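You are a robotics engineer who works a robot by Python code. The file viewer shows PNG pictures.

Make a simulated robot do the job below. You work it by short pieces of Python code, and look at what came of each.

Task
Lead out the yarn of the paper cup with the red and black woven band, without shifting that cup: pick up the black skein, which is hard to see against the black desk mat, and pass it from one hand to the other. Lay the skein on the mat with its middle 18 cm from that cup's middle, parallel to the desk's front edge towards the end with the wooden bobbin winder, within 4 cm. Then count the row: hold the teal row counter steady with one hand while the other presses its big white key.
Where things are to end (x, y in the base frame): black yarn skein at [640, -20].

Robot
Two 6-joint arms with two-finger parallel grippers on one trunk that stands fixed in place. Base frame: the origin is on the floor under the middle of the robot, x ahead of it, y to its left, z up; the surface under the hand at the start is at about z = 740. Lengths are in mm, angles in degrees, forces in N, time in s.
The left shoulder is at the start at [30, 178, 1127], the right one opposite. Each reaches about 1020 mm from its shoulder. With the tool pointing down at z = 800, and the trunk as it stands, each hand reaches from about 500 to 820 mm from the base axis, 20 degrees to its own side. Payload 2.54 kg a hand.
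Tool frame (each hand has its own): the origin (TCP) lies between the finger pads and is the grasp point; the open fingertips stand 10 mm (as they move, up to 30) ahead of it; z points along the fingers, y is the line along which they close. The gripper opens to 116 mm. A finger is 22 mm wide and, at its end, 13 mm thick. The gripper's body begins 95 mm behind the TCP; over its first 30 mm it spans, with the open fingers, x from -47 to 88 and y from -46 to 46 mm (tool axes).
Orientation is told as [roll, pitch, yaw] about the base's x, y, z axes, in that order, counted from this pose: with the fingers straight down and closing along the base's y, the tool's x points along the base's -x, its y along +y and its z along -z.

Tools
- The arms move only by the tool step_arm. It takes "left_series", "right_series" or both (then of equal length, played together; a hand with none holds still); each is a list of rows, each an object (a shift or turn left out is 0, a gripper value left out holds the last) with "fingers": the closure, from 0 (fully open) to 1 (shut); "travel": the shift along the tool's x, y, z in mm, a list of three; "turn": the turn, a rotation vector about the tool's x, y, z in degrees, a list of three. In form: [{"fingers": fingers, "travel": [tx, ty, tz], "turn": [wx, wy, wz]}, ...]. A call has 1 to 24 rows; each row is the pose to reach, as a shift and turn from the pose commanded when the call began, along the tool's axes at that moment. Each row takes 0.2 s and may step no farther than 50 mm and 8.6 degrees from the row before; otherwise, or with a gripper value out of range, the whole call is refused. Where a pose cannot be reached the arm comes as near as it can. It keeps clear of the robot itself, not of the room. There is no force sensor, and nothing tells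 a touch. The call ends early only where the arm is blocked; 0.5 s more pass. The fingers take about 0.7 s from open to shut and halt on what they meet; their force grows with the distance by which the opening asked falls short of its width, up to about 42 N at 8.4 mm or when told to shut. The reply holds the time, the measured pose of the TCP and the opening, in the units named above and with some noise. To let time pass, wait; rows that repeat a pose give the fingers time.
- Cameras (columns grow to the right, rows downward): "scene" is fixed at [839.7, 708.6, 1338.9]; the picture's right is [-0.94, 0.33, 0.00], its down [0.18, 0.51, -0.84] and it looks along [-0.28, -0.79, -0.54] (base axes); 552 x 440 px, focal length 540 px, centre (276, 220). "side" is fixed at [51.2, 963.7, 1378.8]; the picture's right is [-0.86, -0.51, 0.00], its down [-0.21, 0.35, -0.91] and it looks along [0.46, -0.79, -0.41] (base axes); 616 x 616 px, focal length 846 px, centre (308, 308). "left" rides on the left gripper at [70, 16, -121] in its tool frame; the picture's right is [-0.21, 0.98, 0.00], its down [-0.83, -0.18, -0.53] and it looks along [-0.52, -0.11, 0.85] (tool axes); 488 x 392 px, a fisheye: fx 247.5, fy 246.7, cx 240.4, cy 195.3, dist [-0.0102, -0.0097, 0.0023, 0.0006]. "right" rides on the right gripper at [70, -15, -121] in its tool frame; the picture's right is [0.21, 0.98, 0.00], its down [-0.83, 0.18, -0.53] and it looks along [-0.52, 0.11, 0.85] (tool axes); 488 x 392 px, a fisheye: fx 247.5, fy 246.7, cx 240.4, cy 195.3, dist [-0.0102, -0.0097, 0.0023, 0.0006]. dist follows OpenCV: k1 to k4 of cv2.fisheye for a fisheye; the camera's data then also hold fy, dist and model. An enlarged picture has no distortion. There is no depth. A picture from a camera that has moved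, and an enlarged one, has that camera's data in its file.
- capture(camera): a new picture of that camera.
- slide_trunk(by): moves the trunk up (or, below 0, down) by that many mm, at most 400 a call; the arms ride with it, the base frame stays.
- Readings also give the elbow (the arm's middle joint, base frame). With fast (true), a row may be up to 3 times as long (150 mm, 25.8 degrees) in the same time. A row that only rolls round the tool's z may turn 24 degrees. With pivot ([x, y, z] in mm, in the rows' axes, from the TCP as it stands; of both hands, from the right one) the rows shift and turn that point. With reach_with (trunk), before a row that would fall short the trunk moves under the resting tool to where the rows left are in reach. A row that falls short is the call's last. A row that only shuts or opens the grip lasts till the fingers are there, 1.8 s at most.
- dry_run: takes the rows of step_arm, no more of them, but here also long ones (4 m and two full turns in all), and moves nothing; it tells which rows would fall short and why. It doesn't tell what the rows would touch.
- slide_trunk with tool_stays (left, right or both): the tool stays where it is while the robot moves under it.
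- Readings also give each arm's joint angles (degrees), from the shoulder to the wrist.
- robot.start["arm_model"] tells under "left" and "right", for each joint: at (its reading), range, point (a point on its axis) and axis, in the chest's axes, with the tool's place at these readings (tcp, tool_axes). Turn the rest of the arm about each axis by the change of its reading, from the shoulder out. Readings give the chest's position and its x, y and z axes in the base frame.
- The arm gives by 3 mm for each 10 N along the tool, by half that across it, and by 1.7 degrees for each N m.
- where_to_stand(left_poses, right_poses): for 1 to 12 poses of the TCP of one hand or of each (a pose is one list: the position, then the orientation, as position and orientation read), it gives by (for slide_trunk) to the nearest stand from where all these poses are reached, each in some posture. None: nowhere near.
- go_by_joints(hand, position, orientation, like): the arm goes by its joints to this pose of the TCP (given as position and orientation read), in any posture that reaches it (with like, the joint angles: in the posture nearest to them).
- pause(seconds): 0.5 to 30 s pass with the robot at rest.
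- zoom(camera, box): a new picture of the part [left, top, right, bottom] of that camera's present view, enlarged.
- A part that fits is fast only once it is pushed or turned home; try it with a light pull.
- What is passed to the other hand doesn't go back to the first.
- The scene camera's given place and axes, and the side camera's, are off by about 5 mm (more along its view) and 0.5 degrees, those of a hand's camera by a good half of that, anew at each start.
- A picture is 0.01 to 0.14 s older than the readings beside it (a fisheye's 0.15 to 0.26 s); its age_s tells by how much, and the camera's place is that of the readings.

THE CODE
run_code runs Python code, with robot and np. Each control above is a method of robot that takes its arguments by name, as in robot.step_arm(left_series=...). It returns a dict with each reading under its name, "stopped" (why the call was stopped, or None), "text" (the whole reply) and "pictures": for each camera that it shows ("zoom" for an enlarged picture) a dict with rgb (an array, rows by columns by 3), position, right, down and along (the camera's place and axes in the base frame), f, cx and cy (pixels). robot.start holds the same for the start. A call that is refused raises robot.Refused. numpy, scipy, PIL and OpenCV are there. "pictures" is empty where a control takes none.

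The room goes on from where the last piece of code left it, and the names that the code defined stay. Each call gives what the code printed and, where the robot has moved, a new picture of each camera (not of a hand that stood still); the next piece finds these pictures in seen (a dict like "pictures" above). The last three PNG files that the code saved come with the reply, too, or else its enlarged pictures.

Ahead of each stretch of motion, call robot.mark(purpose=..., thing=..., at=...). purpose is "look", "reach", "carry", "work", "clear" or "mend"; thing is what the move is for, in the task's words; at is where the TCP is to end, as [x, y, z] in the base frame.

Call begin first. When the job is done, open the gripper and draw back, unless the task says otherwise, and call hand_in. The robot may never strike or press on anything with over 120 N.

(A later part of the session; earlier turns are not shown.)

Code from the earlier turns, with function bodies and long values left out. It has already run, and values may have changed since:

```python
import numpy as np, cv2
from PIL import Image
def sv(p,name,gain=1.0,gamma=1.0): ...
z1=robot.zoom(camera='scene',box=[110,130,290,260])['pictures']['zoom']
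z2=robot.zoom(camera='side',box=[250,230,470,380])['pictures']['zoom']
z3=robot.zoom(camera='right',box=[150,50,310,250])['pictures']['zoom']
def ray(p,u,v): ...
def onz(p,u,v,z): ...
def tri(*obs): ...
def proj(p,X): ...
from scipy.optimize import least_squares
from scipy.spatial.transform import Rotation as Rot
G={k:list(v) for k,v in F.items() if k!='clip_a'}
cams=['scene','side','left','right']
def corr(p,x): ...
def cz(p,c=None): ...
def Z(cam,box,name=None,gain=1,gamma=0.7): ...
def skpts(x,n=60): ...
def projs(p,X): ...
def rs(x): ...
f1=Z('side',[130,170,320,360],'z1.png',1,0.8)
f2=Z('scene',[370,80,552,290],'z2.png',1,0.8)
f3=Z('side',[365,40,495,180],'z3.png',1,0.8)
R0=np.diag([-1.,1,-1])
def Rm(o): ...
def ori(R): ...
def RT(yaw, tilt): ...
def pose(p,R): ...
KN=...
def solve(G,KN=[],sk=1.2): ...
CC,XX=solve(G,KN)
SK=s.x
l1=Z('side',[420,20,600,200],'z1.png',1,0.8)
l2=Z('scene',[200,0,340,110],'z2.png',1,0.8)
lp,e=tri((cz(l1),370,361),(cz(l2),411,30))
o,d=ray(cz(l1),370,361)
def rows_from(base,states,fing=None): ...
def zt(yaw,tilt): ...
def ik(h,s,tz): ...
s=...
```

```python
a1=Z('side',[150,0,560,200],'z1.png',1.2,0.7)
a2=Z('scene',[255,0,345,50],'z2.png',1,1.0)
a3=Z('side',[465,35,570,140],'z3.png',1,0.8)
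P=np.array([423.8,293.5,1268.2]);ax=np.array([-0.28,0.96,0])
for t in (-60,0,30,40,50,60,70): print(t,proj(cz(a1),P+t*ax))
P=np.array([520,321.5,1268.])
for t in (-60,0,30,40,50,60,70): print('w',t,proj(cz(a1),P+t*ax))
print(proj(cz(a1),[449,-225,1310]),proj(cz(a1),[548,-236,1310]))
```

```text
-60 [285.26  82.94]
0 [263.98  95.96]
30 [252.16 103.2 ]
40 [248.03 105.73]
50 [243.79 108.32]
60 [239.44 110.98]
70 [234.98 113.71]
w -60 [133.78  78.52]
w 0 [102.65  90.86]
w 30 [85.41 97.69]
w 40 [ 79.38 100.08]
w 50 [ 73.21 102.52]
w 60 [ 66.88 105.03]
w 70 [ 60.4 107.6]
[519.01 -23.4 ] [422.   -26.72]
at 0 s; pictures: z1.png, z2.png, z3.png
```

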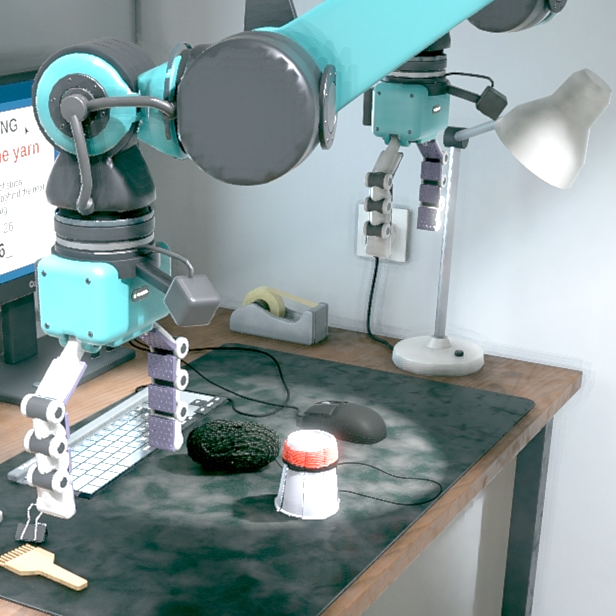

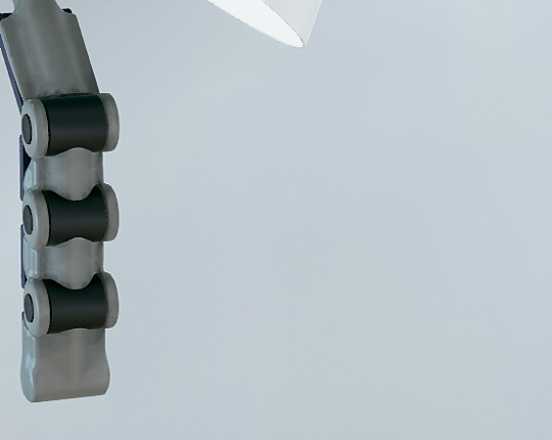

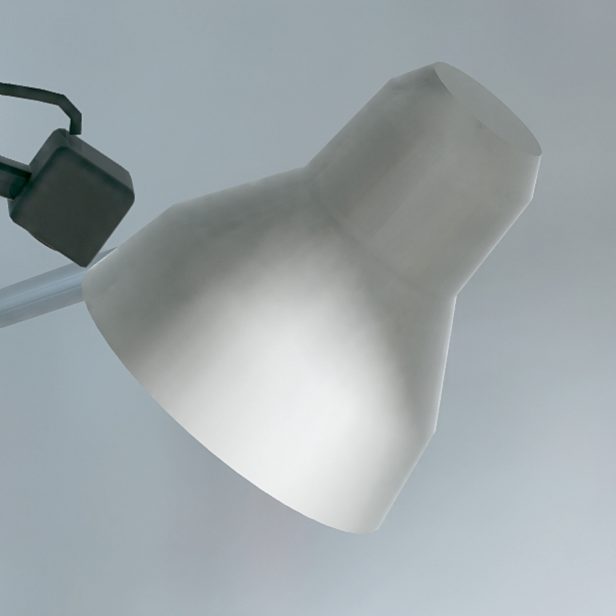

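```python
rimobs=[(a3,u,v) for u,v in [(84,290),(100,335),(150,395),(230,465),(300,513),(355,533),(378,527)]]+[(a2,u,v) for u,v in [(209,1),(245,25),(280,42),(302,47),(297,36),(262,0)]]
def circ(x,n=720):
    c=x[:3];a=np.array([np.sin(x[3])*np.cos(x[4]),np.sin(x[3])*np.sin(x[4]),-np.cos(x[3])]);e1=np.cross(a,[0,1,0]);e1/=np.linalg.norm(e1);e2=np.cross(a,e1)
    t=np.linspace(0,2*np.pi,n)[:,None];return c+x[5]*(np.cos(t)*e1+np.sin(t)*e2),a
def rr(x):
    C,_=circ(x,3000);r=[]
    for p,u,v in rimobs:
        o,d=ray(cz(p),u,v);r.append(np.linalg.norm(np.cross(C-o,d),axis=1).min())
    return r
best=min((least_squares(rr,[455,y,1135,0.6,az,52],diff_step=1e-4) for y in(-320,-350) for az in (-0.3,0.2,0.6)),key=lambda s:s.cost)
C,la=circ(best.x);print(best.x,best.cost,la,C.min(0),C.max(0));lc=best.x[:3]
print('spot',lc+la*(745-lc[2])/la[2])
LAMP=np.concatenate([lc-la*dd+(C[::10]-lc)*rad/best.x[5] for dd,rad in [(0,best.x[5]),(15,best.x[5]-1),(30,50),(55,28),(90,26),(105,20)]])
def segd(P,a,b):
    t=np.clip((P-a)@(b-a)/((b-a)@(b-a)),0,1);return np.linalg.norm(P-(a+t[:,None]*(b-a)),axis=1).min()
def RT(yaw,tilt,roll=0):
    # tilt: body leans to the tool's +x (camera) side; roll: body leans to the tool's +y side
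    return Rot.from_euler('z',yaw,degrees=True).as_matrix()@Rot.from_euler('x',-roll,degrees=True).as_matrix()@Rot.from_euler('y',-tilt,degrees=True).as_matrix()@R0
def RS(s): return RT(*s[3:6])
def ik(h,s,tz):
    R=RS(s);W=np.array(s[:3])-245*R[:,2];sh=np.array([29.3,178.5 if h=='left' else -177.7,tz+1.4])
    d=W-sh;r=np.hypot(d[0],d[1])-100;D=np.hypot(r,d[2]);a0=90-np.degrees(np.arctan2(d[2],r))
    j1=a0-np.degrees(np.arccos((353.6**2+D*D-326.4**2)/(2*353.6*D)));j3=a0+np.degrees(np.arccos((326.4**2+D*D-353.6**2)/(2*326.4*D)))
    j0=np.degrees(np.arctan2(d[1],d[0]));u=np.array([np.cos(np.radians(j0)),np.sin(np.radians(j0)),0])
    el=sh+353.6*(np.sin(np.radians(j1))*u+np.cos(np.radians(j1))*np.array([0,0,1]))
    return np.array([j0,j1,j3,np.degrees(np.arccos(u@R[:,2]))]).round(1),W,el,W-100*u
def lampd(s,tz):
    j,W,el,B=ik('right',s,tz);R=RS(s);cam=np.array(s[:3])+R@np.array([80,-15,-130])
    return j,round(min(segd(LAMP,el,B),segd(LAMP,B,W),segd(LAMP,W,np.array(s[:3])))),round(np.linalg.norm(LAMP-cam,axis=1).min())
for s in [[552,-236,1061,0,0,0],[552,-236,961,0,0,0],[742,-263,783,30.6,20,0],[746,-261,783,30.6,0,0],[746,-261,783,30.6,0,10],[746,-261,783,30.6,10,10],[746,-261,783,30.6,10,15],[746,-261,890,30.6,10,10],[640,-240,890,45,5,10],[570,-200,890,70,5,10]]:
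    print(s,lampd(s,1127),lampd(s,1027))
```

```text
[ 456.57 -340.59 1131.45    0.63    0.09   50.73] 1.265417795704616 [ 0.59  0.05 -0.81] [ 415.48 -391.25 1101.56] [ 497.65 -289.94 1161.35]
spot [ 737.21 -314.42  745.  ]
[552, -236, 1061, 0, 0, 0] (array([ -6.4,  22.5, 117.2,  90. ]), 96, 53) (array([ -6.4,  17.3, 100.6,  90. ]), 96, 53)
[552, -236, 961, 0, 0, 0] (array([ -6.4,  31.9, 133. ,  90. ]), 80, 60) (array([ -6.4,  22.5, 117.2,  90. ]), 80, 60)
[742, -263, 783, 30.6, 20, 0] (array([-11.3,  69.5, 137.1,  75.3]), 26, 319) (array([-11.3,  57.7, 128.8,  75.3]), 32, 319)
[746, -261, 783, 30.6, 0, 0] (array([ -6.6,  77.9, 122.3,  90. ]), 62, 312) (array([ -6.6,  67.1, 115. ,  90. ]), 64, 312)
[746, -261, 783, 30.6, 0, 10] (array([ -3.8,  74. , 128.1,  84.4]), 84, 306) (array([ -3.8,  63. , 120.3,  84.4]), 84, 306)
[746, -261, 783, 30.6, 10, 10] (array([ -6. ,  69.6, 135. ,  76. ]), 67, 308) (array([ -6. ,  58.1, 126.6,  76. ]), 69, 308)
[746, -261, 783, 30.6, 10, 15] (array([ -4.5,  68.8, 137.4,  73.2]), 78, 306) (array([ -4.5,  57. , 128.9,  73.2]), 80, 306)
[746, -261, 890, 30.6, 10, 10] (array([ -6. ,  57.4, 125.9,  76. ]), 84, 224) (array([ -6. ,  48.6, 114.4,  76. ]), 75, 224)
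[640, -240, 890, 45, 5, 10] (array([ -4.8,  45.6, 138.8,  79.1]), 78, 165) (array([ -4.8,  34.7, 125.3,  79.1]), 77, 165)
[570, -200, 890, 70, 5, 10] (array([ -3.2,  38.3, 147.6,  79. ]), 88, 143) (array([ -3.2,  25.3, 131.8,  79. ]), 88, 143)
at 0 s; pictures: none, as the robot has not moved
```

```python
from scipy.interpolate import CubicSpline
cmd={'left':np.array([524.2,321.7,1019.1,0,0.,0]),'right':np.array([552.4,-236.5,1061.6,0,0.,0])}
fing={'left':0.,'right':0.}
def rows_from(base,states,fg=None):
    R=RS(base);out=[]
    for i,s in enumerate(states):
        row={'travel':[float(x) for x in R.T@(np.array(s[:3])-base[:3])],
             'turn':[float(x) for x in Rot.from_matrix(R.T@RS(s)).as_rotvec(degrees=True)]}
        if fg is not None and fg[i] is not None: row['fingers']=float(fg[i])
        out.append(row)
    return out
def ease(n,ramp=0.3):
    t=(np.arange(400)+.5)/400;v=np.minimum(1,np.minimum(t,1-t)/ramp);v=np.sin(v*np.pi/2)**1.5
    c=np.r_[0,np.cumsum(v)];c/=c[-1];return np.interp(np.arange(1,n+1)/n,np.linspace(0,1,401),c)
def path(start,wps,n,ramp=0.3):
    W=np.array([start]+list(wps),float)
    d=np.maximum(np.linalg.norm(np.diff(W[:,:3],axis=0),axis=1),4*np.abs(np.diff(W[:,3:],axis=0)).max(1))+1e-6
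    t=np.r_[0,np.cumsum(d)]/d.sum()
    return CubicSpline(t,W,bc_type='natural')(ease(n,ramp))
def steps(start,S_):
    A=[start]+list(S_)
    return (round(max(np.linalg.norm(b[:3]-a[:3]) for a,b in zip(A,A[1:])),1),round(max(np.degrees(Rot.from_matrix(RS(a).T@RS(b)).magnitude()) for a,b in zip(A,A[1:])),1))
last=None
def go(left=None,right=None,lf=None,rf=None,dry=False):
    global last
    kw={}
    for h,S_,f in(('left',left,lf),('right',right,rf)):
        if S_ is not None: kw[h+'_series']=rows_from(cmd[h],S_,f)
    if dry:
        r=robot.dry_run(**kw);print(r['text']);return r
    r=robot.step_arm(**kw);last=r
    for h,S_,f in(('left',left,lf),('right',right,rf)):
        if S_ is not None:
            cmd[h]=np.array(S_[-1],float)
            if f is not None and f[-1] is not None: fing[h]=f[-1]
            Rr=Rm(r[h+'_orientation'])
            print(h,'err',np.array(r[h+'_position'])-cmd[h][:3],Rot.from_matrix(Rr@RS(cmd[h]).T).as_rotvec(degrees=True))
    print(r['text']);return r
uS=np.array([np.cos(np.radians(30.65)),np.sin(np.radians(30.65)),0])
SKc=np.array([765.2,-249.4,773.5])
oR=[30.6,4,8]
gR=np.r_[SKc-20*uS-13*RT(*oR)[:,2],oR];print('grasp',gR,lampd(gR,1027))
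hi=gR+np.array([0,0,180,0,0,0])
P1=path(cmd['right'],[[660,-236,1040,14,2,5],hi],10)
print(steps(cmd['right'],P1),[lampd(s,1127)[1:] for s in P1],lampd(hi,1127),lampd(hi-np.array([0,0,100,0,0,0]),1027))
go(right=P1,dry=True)
HC=np.array([600,-50,885.])
hR=np.r_[HC+[0,-20,0]-13*RT(90,4,8)[:,2],90,4,8];hL=np.r_[HC+[0,22,0]-13*RT(-90,40,0)[:,2],-90,40,0]
print(hR,hL,ik('right',hR,1027)[0],ik('left',hL,1027)[0])
up=np.array([0,0,100,0,0,0])
go(left=[hL+up+np.array([0,80,60,0,0,0]),hL+up],right=[hR+up,hR+up],dry=True);
```

```text
grasp [ 746.29 -258.5   786.34   30.6     4.      8.  ] (array([ -5. ,  61.1, 121.6,  82.1]), 75, 304)
(np.float64(30.7), np.float64(4.6)) [(100, 55), (115, 62), (140, 73), (161, 88), (161, 106), (155, 124), (145, 146), (133, 168), (125, 184), (122, 188)] (array([ -5. ,  54.2, 112.9,  82.1]), 122, 188) (array([ -5. ,  54.2, 112.9,  82.1]), 79, 243)
every row is in reach
[598.2  -70.91 897.84  90.     4.     8.  ] [600.   -19.64 894.96 -90.    40.     0.  ] [  9.5  30.5 126.3  81.5] [ -4.1  40.1 131.5  87.4]
every row is in reach
at 0 s; pictures: scene, side
```

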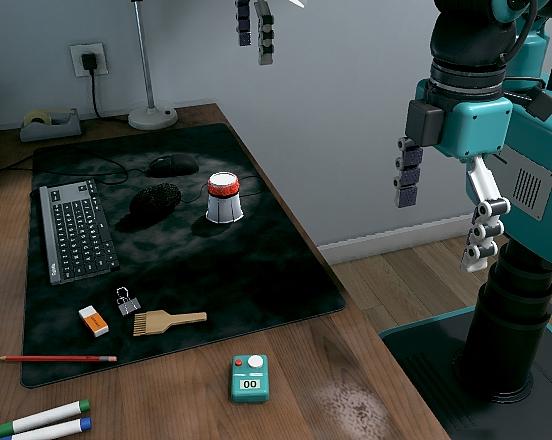

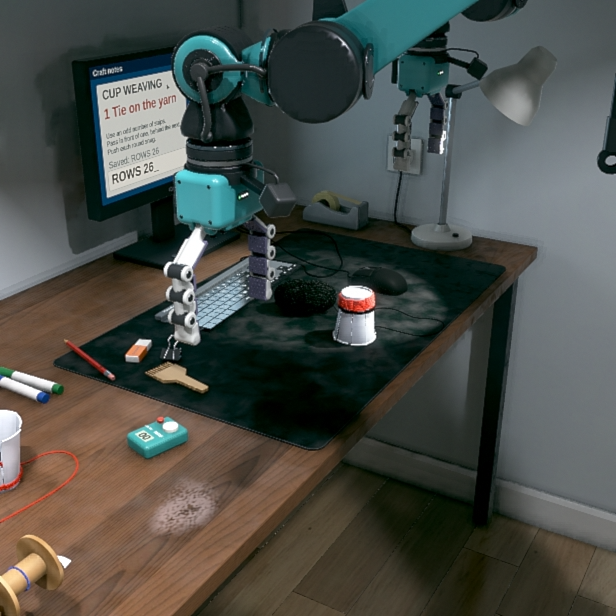

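```python
robot.mark(purpose='reach',thing='black yarn skein',at=[float(x) for x in gR[:3]])
go(right=P1,rf=list(np.linspace(0.02,0.18,10)))
r=robot.slide_trunk(by=-100);print(r['text'])
for h in cmd: cmd[h][2]-=100
print(cmd)
```

```text
right err [ 0.51 -1.1   1.46] [-0.29  0.13 -0.07]
t: 3.9
left_position: [524.0, 321.8, 1019.1]
left_orientation: [0.0, 0.1, 0.0]
left_gripper_width: 116.3
left_joint angles: [16.3, 23.5, 0.0, 124.4, 0.0, 89.9, -16.3]
left_elbow: [163.3, 218.1, 1450.7]
right_position: [746.8, -259.6, 967.8]
right_orientation: [-8.2, -3.7, 31.1]
right_gripper_width: 95.1
right_joint angles: [5.0, 53.2, 0.0, 112.7, -4.4, 82.1, -35.5]
right_elbow: [313.0, -201.3, 1338.7]
right joints allow a turn about the tool's z of: [200.0, -130.0]
trunk travel left (down, up): [-175.0, 365.0]
chest position: [4.1, -0.8, 1126.3]
chest axes: [[1.0, 0.0, -0.0035], [0.0, 1.0, -0.0002], [0.0035, 0.0002, 1.0]]
t: 5.9
left_position: [522.5, 321.6, 919.2]
left_orientation: [0.0, 0.1, 0.0]
left_gripper_width: 116.3
left_joint angles: [16.3, 23.4, 0.0, 124.3, 0.0, 89.9, -16.3]
left_elbow: [166.1, 217.2, 1352.9]
right_position: [745.9, -259.3, 866.6]
right_orientation: [-8.2, -3.7, 31.1]
right_gripper_width: 95.1
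right_joint angles: [5.0, 53.1, 0.0, 112.7, -4.4, 82.1, -35.5]
right_elbow: [310.9, -205.6, 1239.2]
trunk travel left (down, up): [-75.0, 465.0]
chest position: [4.3, 0.1, 1025.5]
chest axes: [[1.0, 0.0, -0.0035], [0.0, 1.0, -0.0002], [0.0035, 0.0002, 1.0]]
{'left': array([524.2, 321.7, 919.1,   0. ,   0. ,   0. ]), 'right': array([ 746.29, -258.5 ,  866.34,   30.6 ,    4.  ,    8.  ])}
at 6 s; pictures: scene, right, left, side
```

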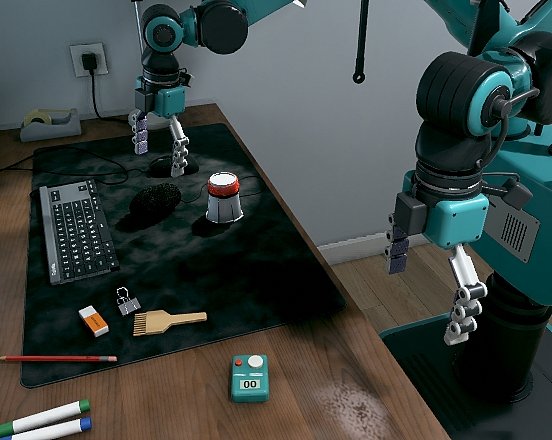

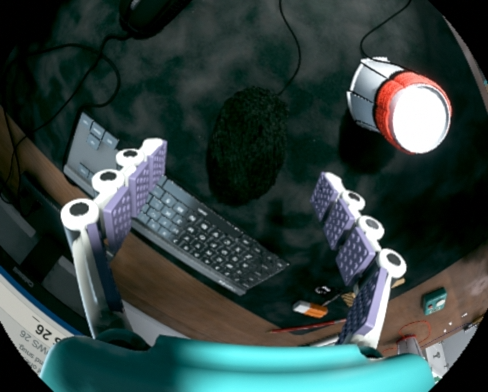

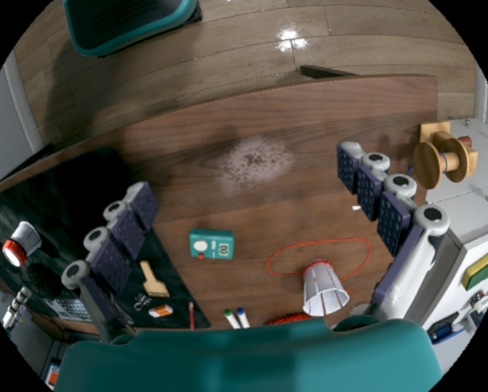

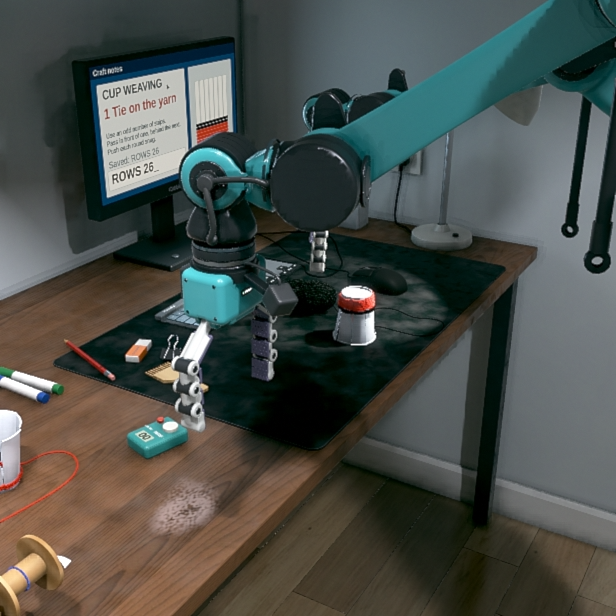

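```python
def hc(p,h,o):
    R=Rm(o)@R0.T;x=CC[h];return corr(p,np.r_[R@x[:3],R@x[3:]])
def overlay(p,q,name,pts,gain=1.5,gamma=0.55):
    a=np.ascontiguousarray((np.clip(p['rgb']/255*gain,0,1)**gamma*255).astype(np.uint8))
    for X,col in pts:
        X=np.array(X,float)
        if X.ndim==1:
            u=proj(q,X);cv2.drawMarker(a,(int(round(u[0])),int(round(u[1]))),col,cv2.MARKER_CROSS,9,1)
        else:
            U=np.array([proj(q,x) for x in X]);H=cv2.convexHull(U.astype(np.float32));cv2.polylines(a,[H.round().astype(np.int32)],True,col,1)
    Image.fromarray(a).save(name)
oR1=r['right_orientation'];oL1=r['left_orientation']
b1=Z('right',[150,40,350,240]);q=hc(b1,'right',oR1)
overlay(b1,q,'z1.png',[(skpts(SK,30),(255,0,0)),(XX['speck1'],(255,255,0)),(XX['speck2'],(255,255,0))],2,0.55)
b2=Z('left',[180,212,245,277],'z2.png')
b3=Z('scene',[100,90,250,240],'z3.png',1.3,0.6)
b4=Z('scene',[255,0,345,50]);print(np.argwhere(b4['rgb'].min(2)>235).max(0),np.argwhere(a2['rgb'].min(2)>235).max(0))
```

```text
[ 46 301] [ 46 301]
at 6 s; pictures: z1.png, z2.png, z3.png
```

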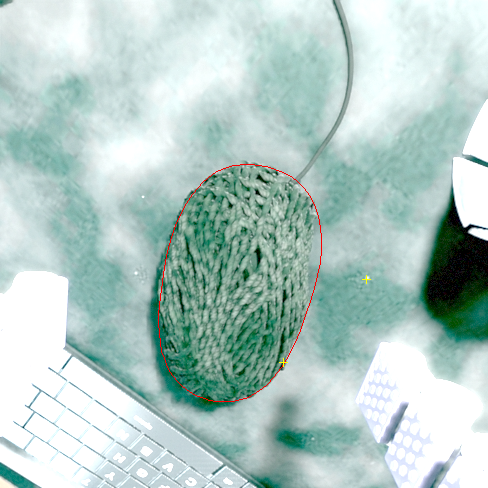

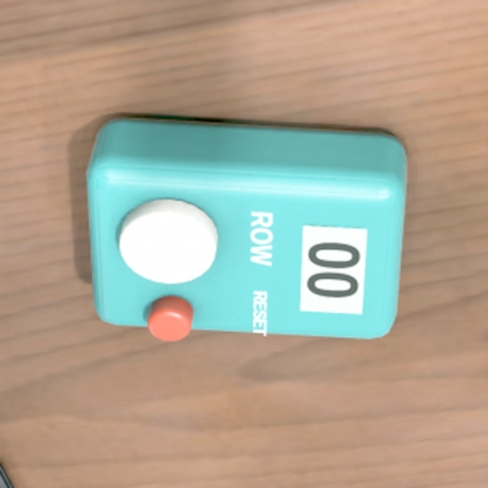

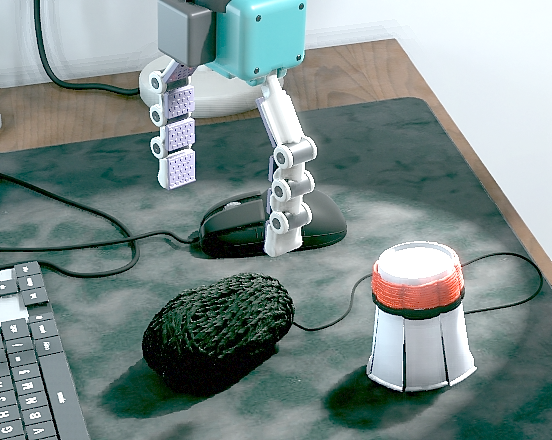

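```python
def in_tool_plane(q,u,v,pos,o,axis,val):
    R=Rm(o);O,d=ray(q,u,v);O=R.T@(O-np.array(pos));d=R.T@d;return O+d*(val-O[axis])/d[axis]
for u,v in [(168,189),(196,181)]: print(in_tool_plane(cz(b3),u,v,r['right_position'],oR1,1,-47.5))
q=hc(b2,'left',oL1)
for k,uv in dict(white=(168,246),red=(171,322),d1=(301,310),d2=(304,225),d3=(367,229),d4=(362,313)).items(): print(k,proj(q,XX[k]),uv,onz(q,*uv,XX[k][2])-XX[k])
```

```text
[-11.32 -47.5   14.63]
[ 12.61 -47.5   16.23]
white [164.82 251.17] (168, 246) [-1.25  1.09  0.  ]
red [165.91 329.7 ] (171, 322) [-2.01  1.8   0.  ]
d1 [297.54 317.23] (301, 310) [-1.97  1.32  0.  ]
d2 [302.03 232.06] (304, 225) [-1.85  0.92  0.  ]
d3 [365.06 234.69] (367, 229) [-1.47  0.78  0.  ]
d4 [359.42 320.34] (362, 313) [-2.06  1.09  0.  ]
at 6 s; pictures: none, as the robot has not moved
```

```python
gR2=gR+np.array([0.5,0,-1.5,0,0,0])
P=list(path(cmd['right'],[gR2],6,0.4))
go(right=P+[gR2],rf=[0.18]*6+[0.55])
b5=Z('scene',[110,130,260,250],'z1.png',1.3,0.6)
b6=Z('right',[130,80,370,320],'z2.png',1.5,0.6)
```

```text
right err [-0.19 -0.6   1.16] [-0.37  0.08 -0.08]
t: 8.7
left_position: [524.8, 319.8, 919.7]
left_orientation: [0.0, 0.1, 0.0]
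left_gripper_width: 116.3
left_joint angles: [16.2, 23.6, 0.0, 124.3, 0.0, 89.9, -16.3]
left_elbow: [165.2, 217.0, 1350.9]
right_position: [746.6, -259.1, 786.0]
right_orientation: [-8.3, -3.7, 31.1]
right_gripper_width: 53.0
right_joint angles: [5.0, 60.0, 0.0, 121.7, -4.5, 82.0, -35.5]
right_elbow: [333.3, -205.0, 1200.4]
right joints allow a turn about the tool's z of: [200.0, -130.0]
trunk travel left (down, up): [-75.0, 465.0]
chest position: [4.2, 0.1, 1025.4]
chest axes: [[1.0, 0.0, -0.0034], [0.0, 1.0, -0.0002], [0.0034, 0.0002, 1.0]]
at 9 s; pictures: scene, right, side, z1.png, z2.png
```

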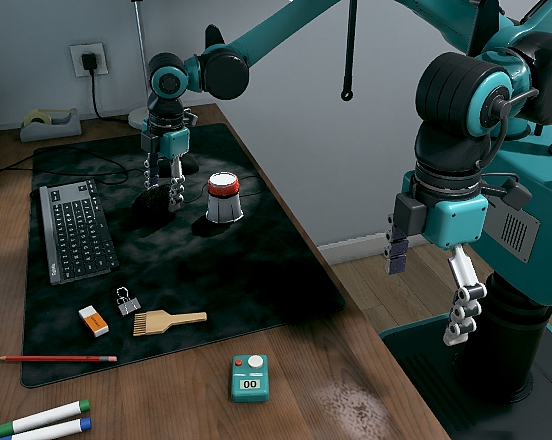

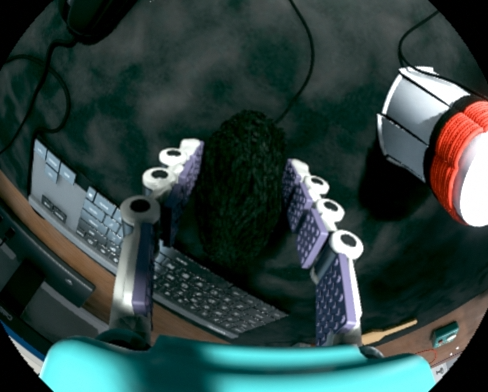

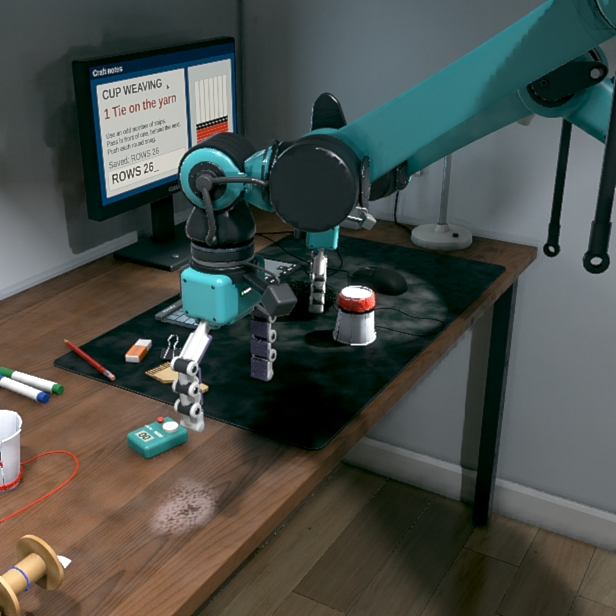

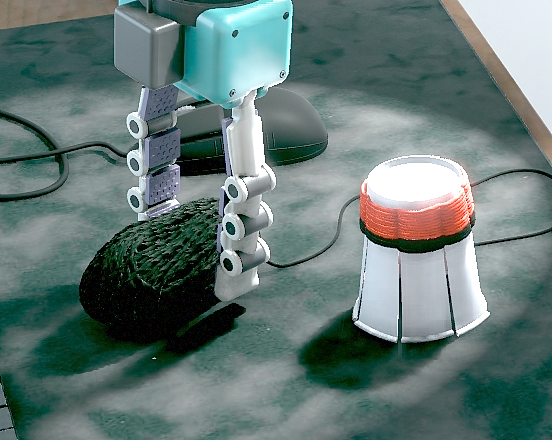

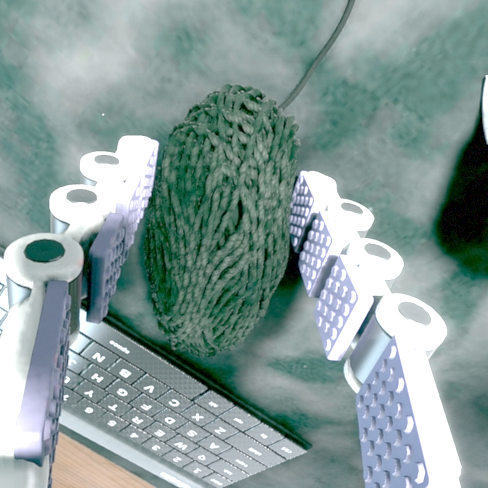

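```python
robot.mark(purpose='carry',thing='black yarn skein',at=[588.,-66.,898.])
w1=np.array([738,-255,858,31,4,8.])
P=list(path(cmd['right'],[w1],6,0.4))
go(right=[gR2]+P,rf=[0.63]*7)
b5=Z('scene',[90,90,260,240],'z1.png',1.3,0.6)
b6=Z('right',[130,80,370,320],'z2.png',1.5,0.6)
b7=Z('side',[250,210,420,380],'z3.png',1.3,0.6)
```

```text
right err [-0.5  2.2  0.4] [0.15 0.17 0.06]
t: 10.8
left_position: [525.0, 319.8, 919.5]
left_orientation: [0.0, 0.1, 0.0]
left_gripper_width: 116.3
left_joint angles: [16.2, 23.6, 0.0, 124.3, 0.0, 89.9, -16.3]
left_elbow: [165.2, 217.0, 1350.9]
right_position: [737.5, -252.8, 858.4]
right_orientation: [-7.8, -3.9, 31.6]
right_gripper_width: 45.0
right_joint angles: [4.8, 52.2, 0.0, 115.2, -4.0, 82.0, -35.8]
right_elbow: [305.6, -201.9, 1243.6]
right joints allow a turn about the tool's z of: [200.0, -130.0]
trunk travel left (down, up): [-75.0, 465.0]
chest position: [4.4, 0.1, 1025.4]
chest axes: [[1.0, 0.0, -0.0036], [0.0, 1.0, -0.0002], [0.0036, 0.0002, 1.0]]
at 11 s; pictures: scene, right, side, z1.png, z2.png, z3.png
```

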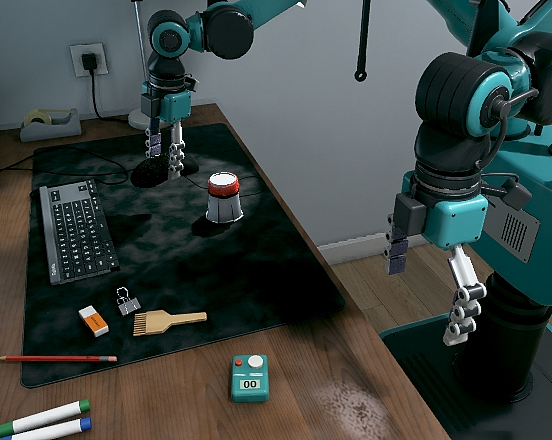

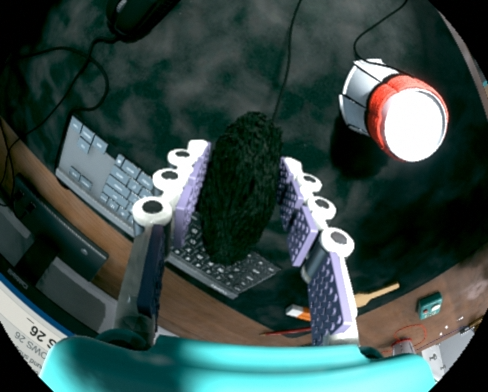

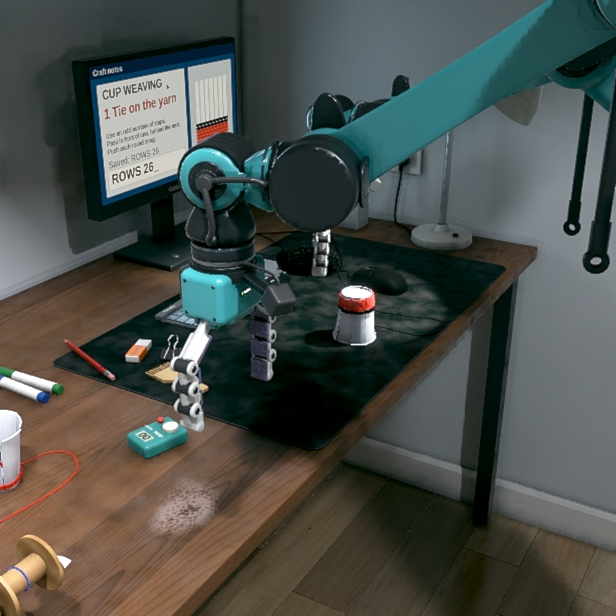

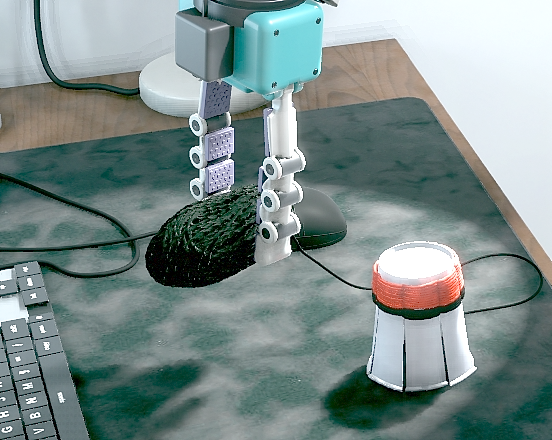

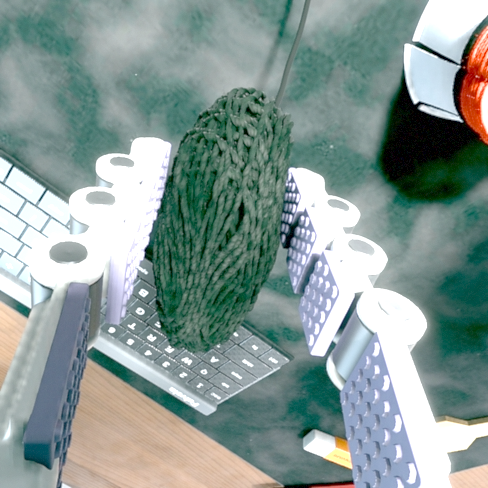

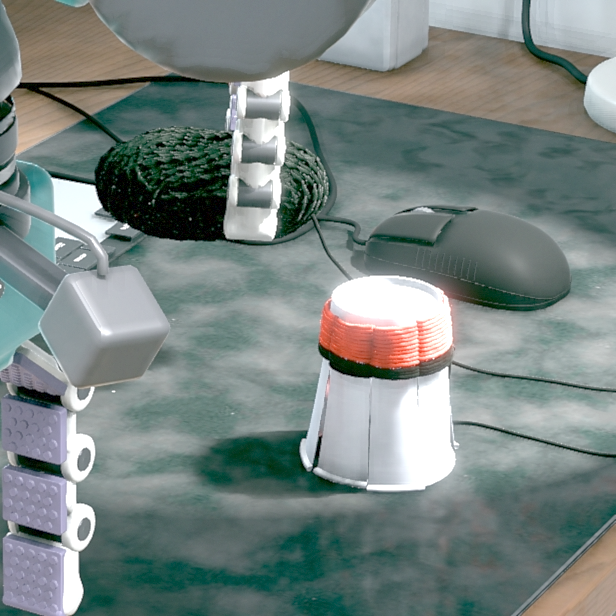

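```python
HC=np.array([590,-45,885.])
hR=np.r_[HC+[0,-20,0]-13*RT(90,4,8)[:,2],90,4,8];hL=np.r_[HC+[0,22,0]-13*RT(-90,40,0)[:,2],-90,40,0]
preL=hL.copy();preL[:3]-=85*RS(hL)[:,2]
n=20
PR=path(cmd['right'],[[670,-252,895,40,4,8],[590,-228,902,56,4,8],[560,-155,901,74,4,8],hR],n,0.25)
PL=path(cmd['left'],[[565,175,950,-50,20,0],preL],n,0.25)
print(hR,preL,steps(cmd['right'],PR),steps(cmd['left'],PL))
for s in PR: print(s,lampd(s,1026))
go(left=PL,right=PR,dry=True);
```

```text
[588.2  -65.91 897.84  90.     4.     8.  ] [590.    39.99 960.07 -90.    40.     0.  ] (np.float64(22.4), np.float64(5.0)) (np.float64(20.1), np.float64(6.5))
[ 736.77 -254.97  858.85   31.15    4.      8.  ] (array([ -4.8,  53. , 115.3,  82.1]), 79, 243)
[ 731.3  -254.84  862.62   31.81    4.      8.  ] (array([ -4.9,  51.8, 115.7,  82. ]), 80, 236)
[ 720.7  -254.57  869.77   33.11    4.      8.  ] (array([ -5. ,  49.5, 116.4,  81.9]), 79, 225)
[ 705.44 -254.07  879.27   35.04    4.      8.  ] (array([ -5.2,  46.3, 117.4,  81.8]), 79, 208)
[ 686.84 -253.16  888.81   37.55    4.      8.  ] (array([ -5.4,  42.7, 118.7,  81.6]), 78, 190)
[ 666.44 -251.71  895.99   40.54    4.      8.  ] (array([ -5.6,  39. , 120.2,  81.5]), 75, 174)
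[ 644.74 -249.25  900.1    44.07    4.      8.  ] (array([ -5.8,  35.6, 122. ,  81.3]), 72, 160)
[ 623.07 -244.68  901.87   48.08    4.      8.  ] (array([ -5.8,  32.3, 123.9,  81.2]), 70, 149)
[ 602.97 -236.75  902.18   52.5     4.      8.  ] (array([ -5.5,  29.5, 125.8,  81.1]), 71, 141)
[ 585.96 -224.25  901.93   57.27    4.      8.  ] (array([ -4.7,  27.1, 127.4,  81.1]), 77, 134)
[ 573.11 -206.93  901.7    62.27    4.      8.  ] (array([ -3.2,  25.3, 128.5,  81.1]), 88, 131)
[ 564.57 -186.36  901.47   67.28    4.      8.  ] (array([ -1.3,  24.2, 129.3,  81.1]), 103, 132)
[ 560.42 -164.31  901.17   72.09    4.      8.  ] (array([  0.9,  23.7, 129.6,  81.1]), 119, 138)
[ 560.69 -142.47  900.71   76.48    4.      8.  ] (array([  3.1,  23.9, 129.6,  81.2]), 135, 149)
[ 564.83 -121.51  900.09   80.42    4.      8.  ] (array([  5.2,  24.8, 129.2,  81.3]), 150, 164)
[ 571.64 -101.69  899.36   83.94    4.      8.  ] (array([  7. ,  26.1, 128.6,  81.3]), 164, 181)
[578.92 -85.03 898.67  86.79   4.     8.  ] (array([  8.6,  27.4, 127.9,  81.4]), 174, 197)
[584.54 -73.33 898.17  88.76   4.     8.  ] (array([  9.6,  28.5, 127.3,  81.4]), 181, 209)
[587.52 -67.27 897.9   89.77   4.     8.  ] (array([ 10.1,  29.1, 127. ,  81.4]), 185, 216)
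[588.2  -65.91 897.84  90.     4.     8.  ] (array([ 10.2,  29.2, 126.9,  81.4]), 186, 217)
every row is in reach
at 11 s; pictures: scene, side
```

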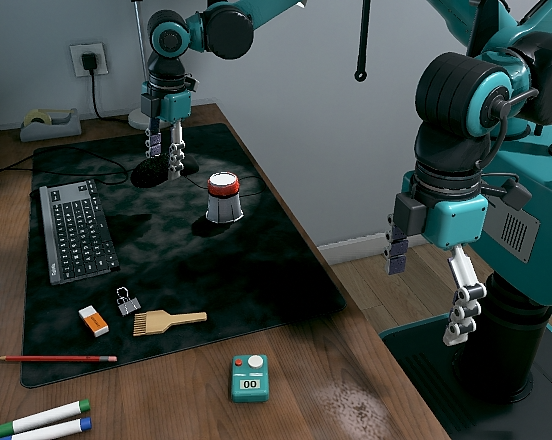

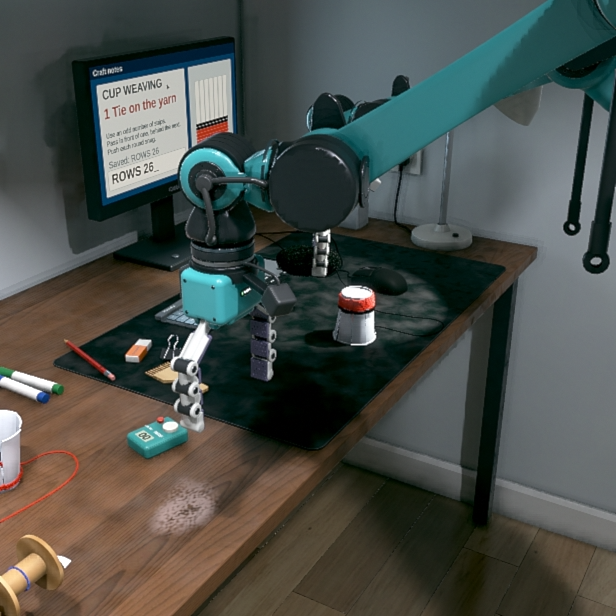

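```python
PR=path(cmd['right'],[[670,-250,895,39,0,13],[590,-224,902,55,-1,14],[560,-152,901,74,2,11],hR],n,0.25)
print([lampd(s,1026)[1] for s in PR],steps(cmd['right'],PR))
assert min(lampd(s,1026)[1] for s in PR)>78
go(left=PL,right=PR,lf=list(np.linspace(0.0,0.25,n)))
c1=Z('scene',[150,100,350,280],'z1.png',1.3,0.6)
c2=Z('left',[140,60,340,260],'z2.png',1.5,0.6)
c3=Z('side',[270,210,470,410],'z3.png',1.3,0.6)
c4=Z('right',[130,80,370,320])
```

```text
[80, 82, 85, 90, 94, 97, 98, 99, 101, 106, 113, 122, 133, 144, 156, 167, 176, 182, 185, 186] (np.float64(22.1), np.float64(5.7))
left err [-1.7  -0.79  1.13] [-0.1   0.23 -0.19]
right err [-0.3   0.51  2.56] [ 0.04 -0.28  0.02]
t: 16.8
left_position: [588.3, 39.2, 961.2]
left_orientation: [-0.3, -40.1, -90.0]
left_gripper_width: 86.8
left_joint angles: [1.9, 31.1, 0.0, 123.0, 40.0, 91.4, -91.6]
left_elbow: [213.1, 182.9, 1331.4]
right_position: [587.9, -65.4, 900.4]
right_orientation: [-8.3, -4.0, 90.6]
right_gripper_width: 45.0
right_joint angles: [-10.3, 28.1, 0.0, 126.5, 2.6, 81.1, -80.3]
right_elbow: [191.8, -149.9, 1338.1]
left joints allow a turn about the tool's z of: [80.0, -260.0]
right joints allow a turn about the tool's z of: [250.0, -90.0]
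trunk travel left (down, up): [-75.0, 465.0]
chest position: [4.0, 0.1, 1025.4]
chest axes: [[1.0, 0.0, -0.0032], [0.0, 1.0, -0.0002], [0.0032, 0.0002, 1.0]]
at 17 s; pictures: scene, right, left, side, z1.png, z2.png, z3.png
```

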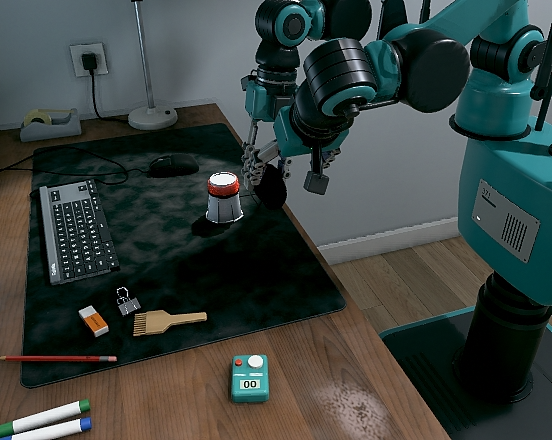

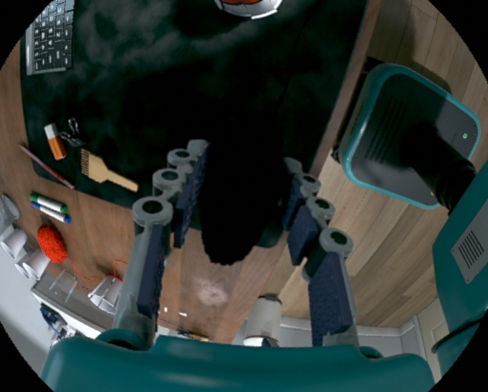

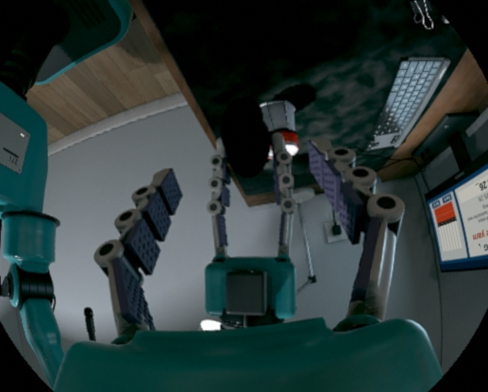

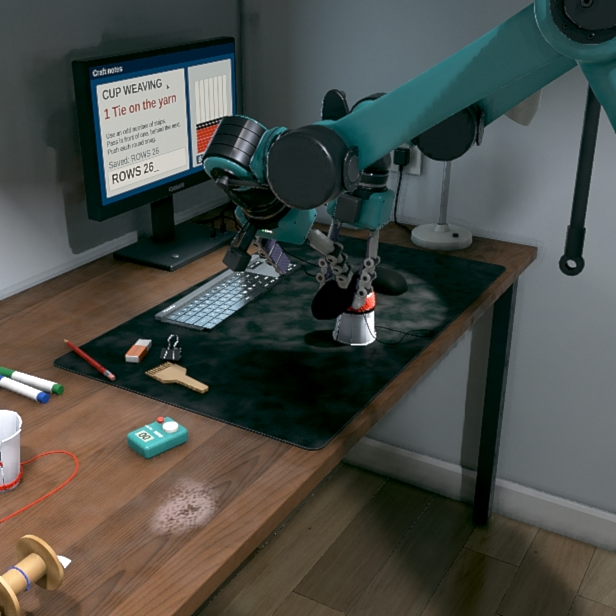

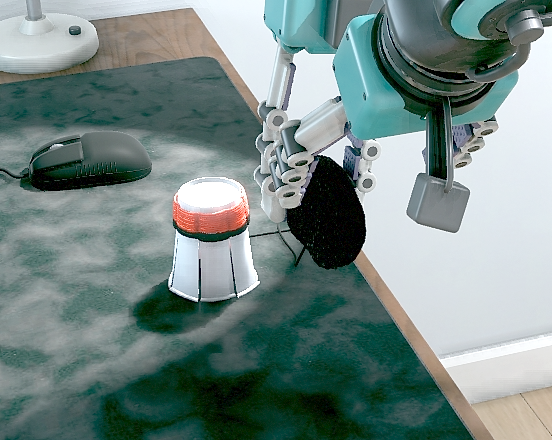

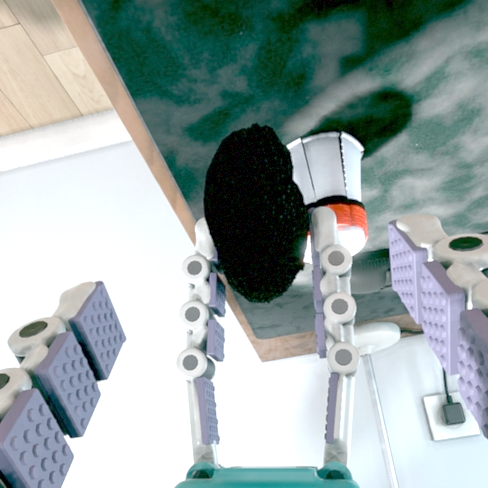

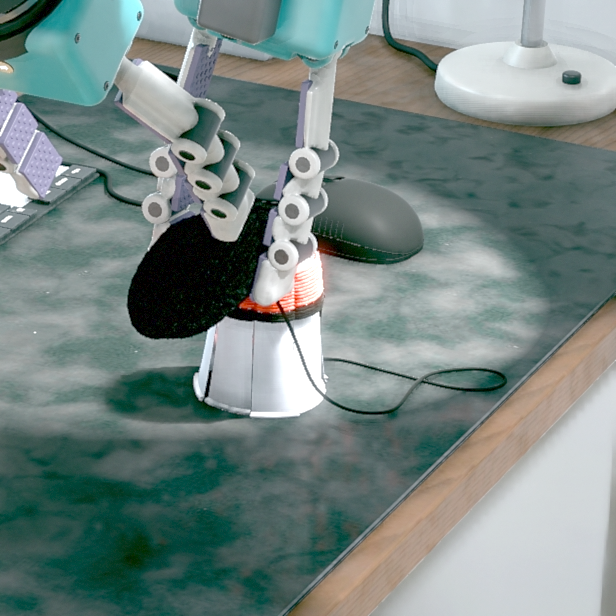

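```python
rH=last
def skpts2(x,n=50):
    c=x[:3];a,b,h=x[6:9];e=0.8
    t=np.linspace(-np.pi/2,np.pi/2,n);ph=np.linspace(0,2*np.pi,n);T,P=np.meshgrid(t,ph)
    f=lambda s,e:np.sign(s)*np.abs(s)**e
    L=np.stack([a*f(np.sin(T),e),b*f(np.cos(T),e)*np.cos(P),h*f(np.cos(T),e)*np.sin(P)],-1).reshape(-1,3)
    return L@Rot.from_euler('xyz',x[3:6]-np.array([100,100,0]),degrees=True).as_matrix().T+c
sil2=[(cz(c1),[(325,156),(345,170),(360,200),(366,230),(358,255),(338,268),(318,262),(300,240),(288,220)]),
(hc(c2,'left',rH['left_orientation']),[(255,125),(232,133),(213,160),(204,200),(212,245),(232,283),(262,302),(285,290),(303,260),(309,220),(296,180),(285,148)]),
(cz(c3),[(128,300),(135,272),(155,245),(185,220),(135,325),(155,338),(195,334),(225,318),(248,298)])]
def fitsk(sils,x0):
    def rs2(x):
        r=[];X=skpts2(x)
        for q,pts in sils:
            U,zc=projs(q,X);H=cv2.convexHull(U.astype(np.float32))
            r+=[cv2.pointPolygonTest(H,(float(u),float(v)),True)*zc/q['f'] for u,v in pts]
        r+=[(x[6]-56.4)/1.5,(x[8]-29.5)/3,(x[3]-x0[3])/10]
        return np.array(r)
    s=least_squares(rs2,x0,diff_step=1e-3);return s.x,np.std(s.fun)
xs,e=fitsk(sil2,np.array([590,-45,885,100,100,90,56,24,30.]));print(xs,e)
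overlay(c4,hc(c4,'right',rH['right_orientation']),'z1.png',[(skpts2(xs,30),(255,0,0))],2,0.5)
overlay(c2,sil2[1][0],'z2.png',[(skpts2(xs,30),(255,0,0))],2,0.5)
overlay(c3,sil2[2][0],'z3.png',[(skpts2(xs,30),(255,0,0))],2,0.5)
```

```text
[590.27 -43.74 884.37  82.95 101.5   87.12  55.42  22.44  28.84] 1.3738495656283518
at 17 s; pictures: z1.png, z2.png, z3.png
```

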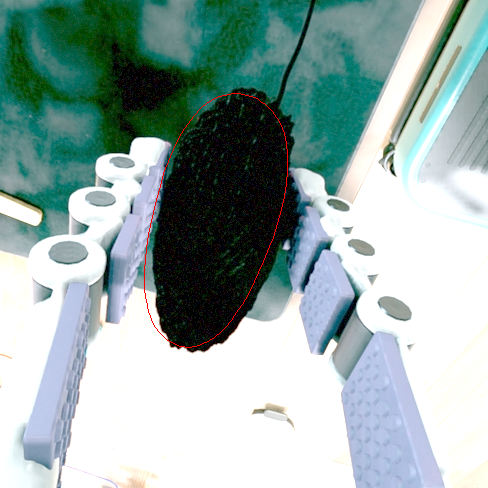

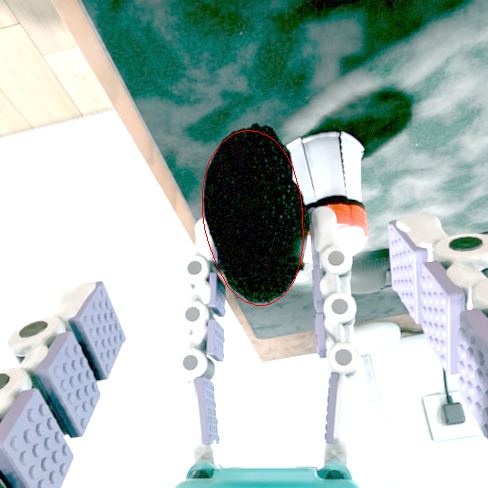

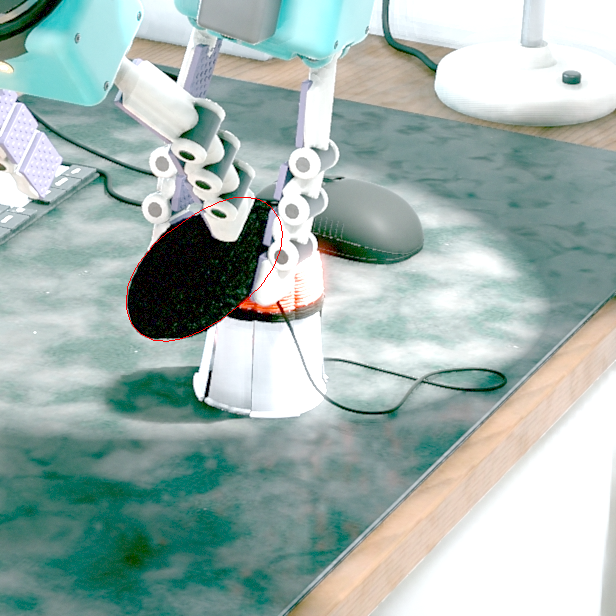

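```python
oL=[-90,40,-8]
hL=np.r_[np.array([590.,-23.5,884.5])-13*RT(*oL)[:,2],oL];print(hL)
P=list(path(cmd['left'],[hL],6,0.4))
robot.mark(purpose='reach',thing='black yarn skein (left hand takes it from the right)',at=[float(x) for x in hL[:3]])
go(left=P+[hL],lf=[0.25,0.27,0.3,0.32,0.34,0.35,0.65])
c1=Z('scene',[180,110,340,250],'z1.png',1.3,0.6)
c2=Z('left',[130,80,370,320],'z2.png',1.5,0.6)
c3=Z('side',[280,220,420,360],'z3.png',1.3,0.6)
```

```text
[588.61 -15.14 894.36 -90.    40.    -8.  ]
left err [-1.51 -1.46  0.44] [ 0.02 -0.16  0.19]
t: 19.1
left_position: [587.1, -16.6, 894.8]
left_orientation: [10.6, -39.5, -96.6]
left_gripper_width: 43.0
left_joint angles: [-4.0, 34.5, 0.0, 135.7, 39.9, 81.0, -92.2]
left_elbow: [231.1, 165.0, 1320.3]
right_position: [588.7, -66.1, 899.3]
right_orientation: [-7.9, -4.1, 90.8]
right_gripper_width: 43.3
right_joint angles: [-10.2, 28.1, 0.0, 126.6, 2.6, 81.2, -80.4]
right_elbow: [194.6, -150.9, 1337.5]
left joints allow a turn about the tool's z of: [80.0, -260.0]
trunk travel left (down, up): [-75.0, 465.0]
chest position: [4.0, 0.0, 1025.4]
chest axes: [[1.0, 0.0, -0.0032], [0.0, 1.0, -0.0001], [0.0032, 0.0001, 1.0]]
at 20 s; pictures: scene, left, side, z1.png, z2.png, z3.png
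```

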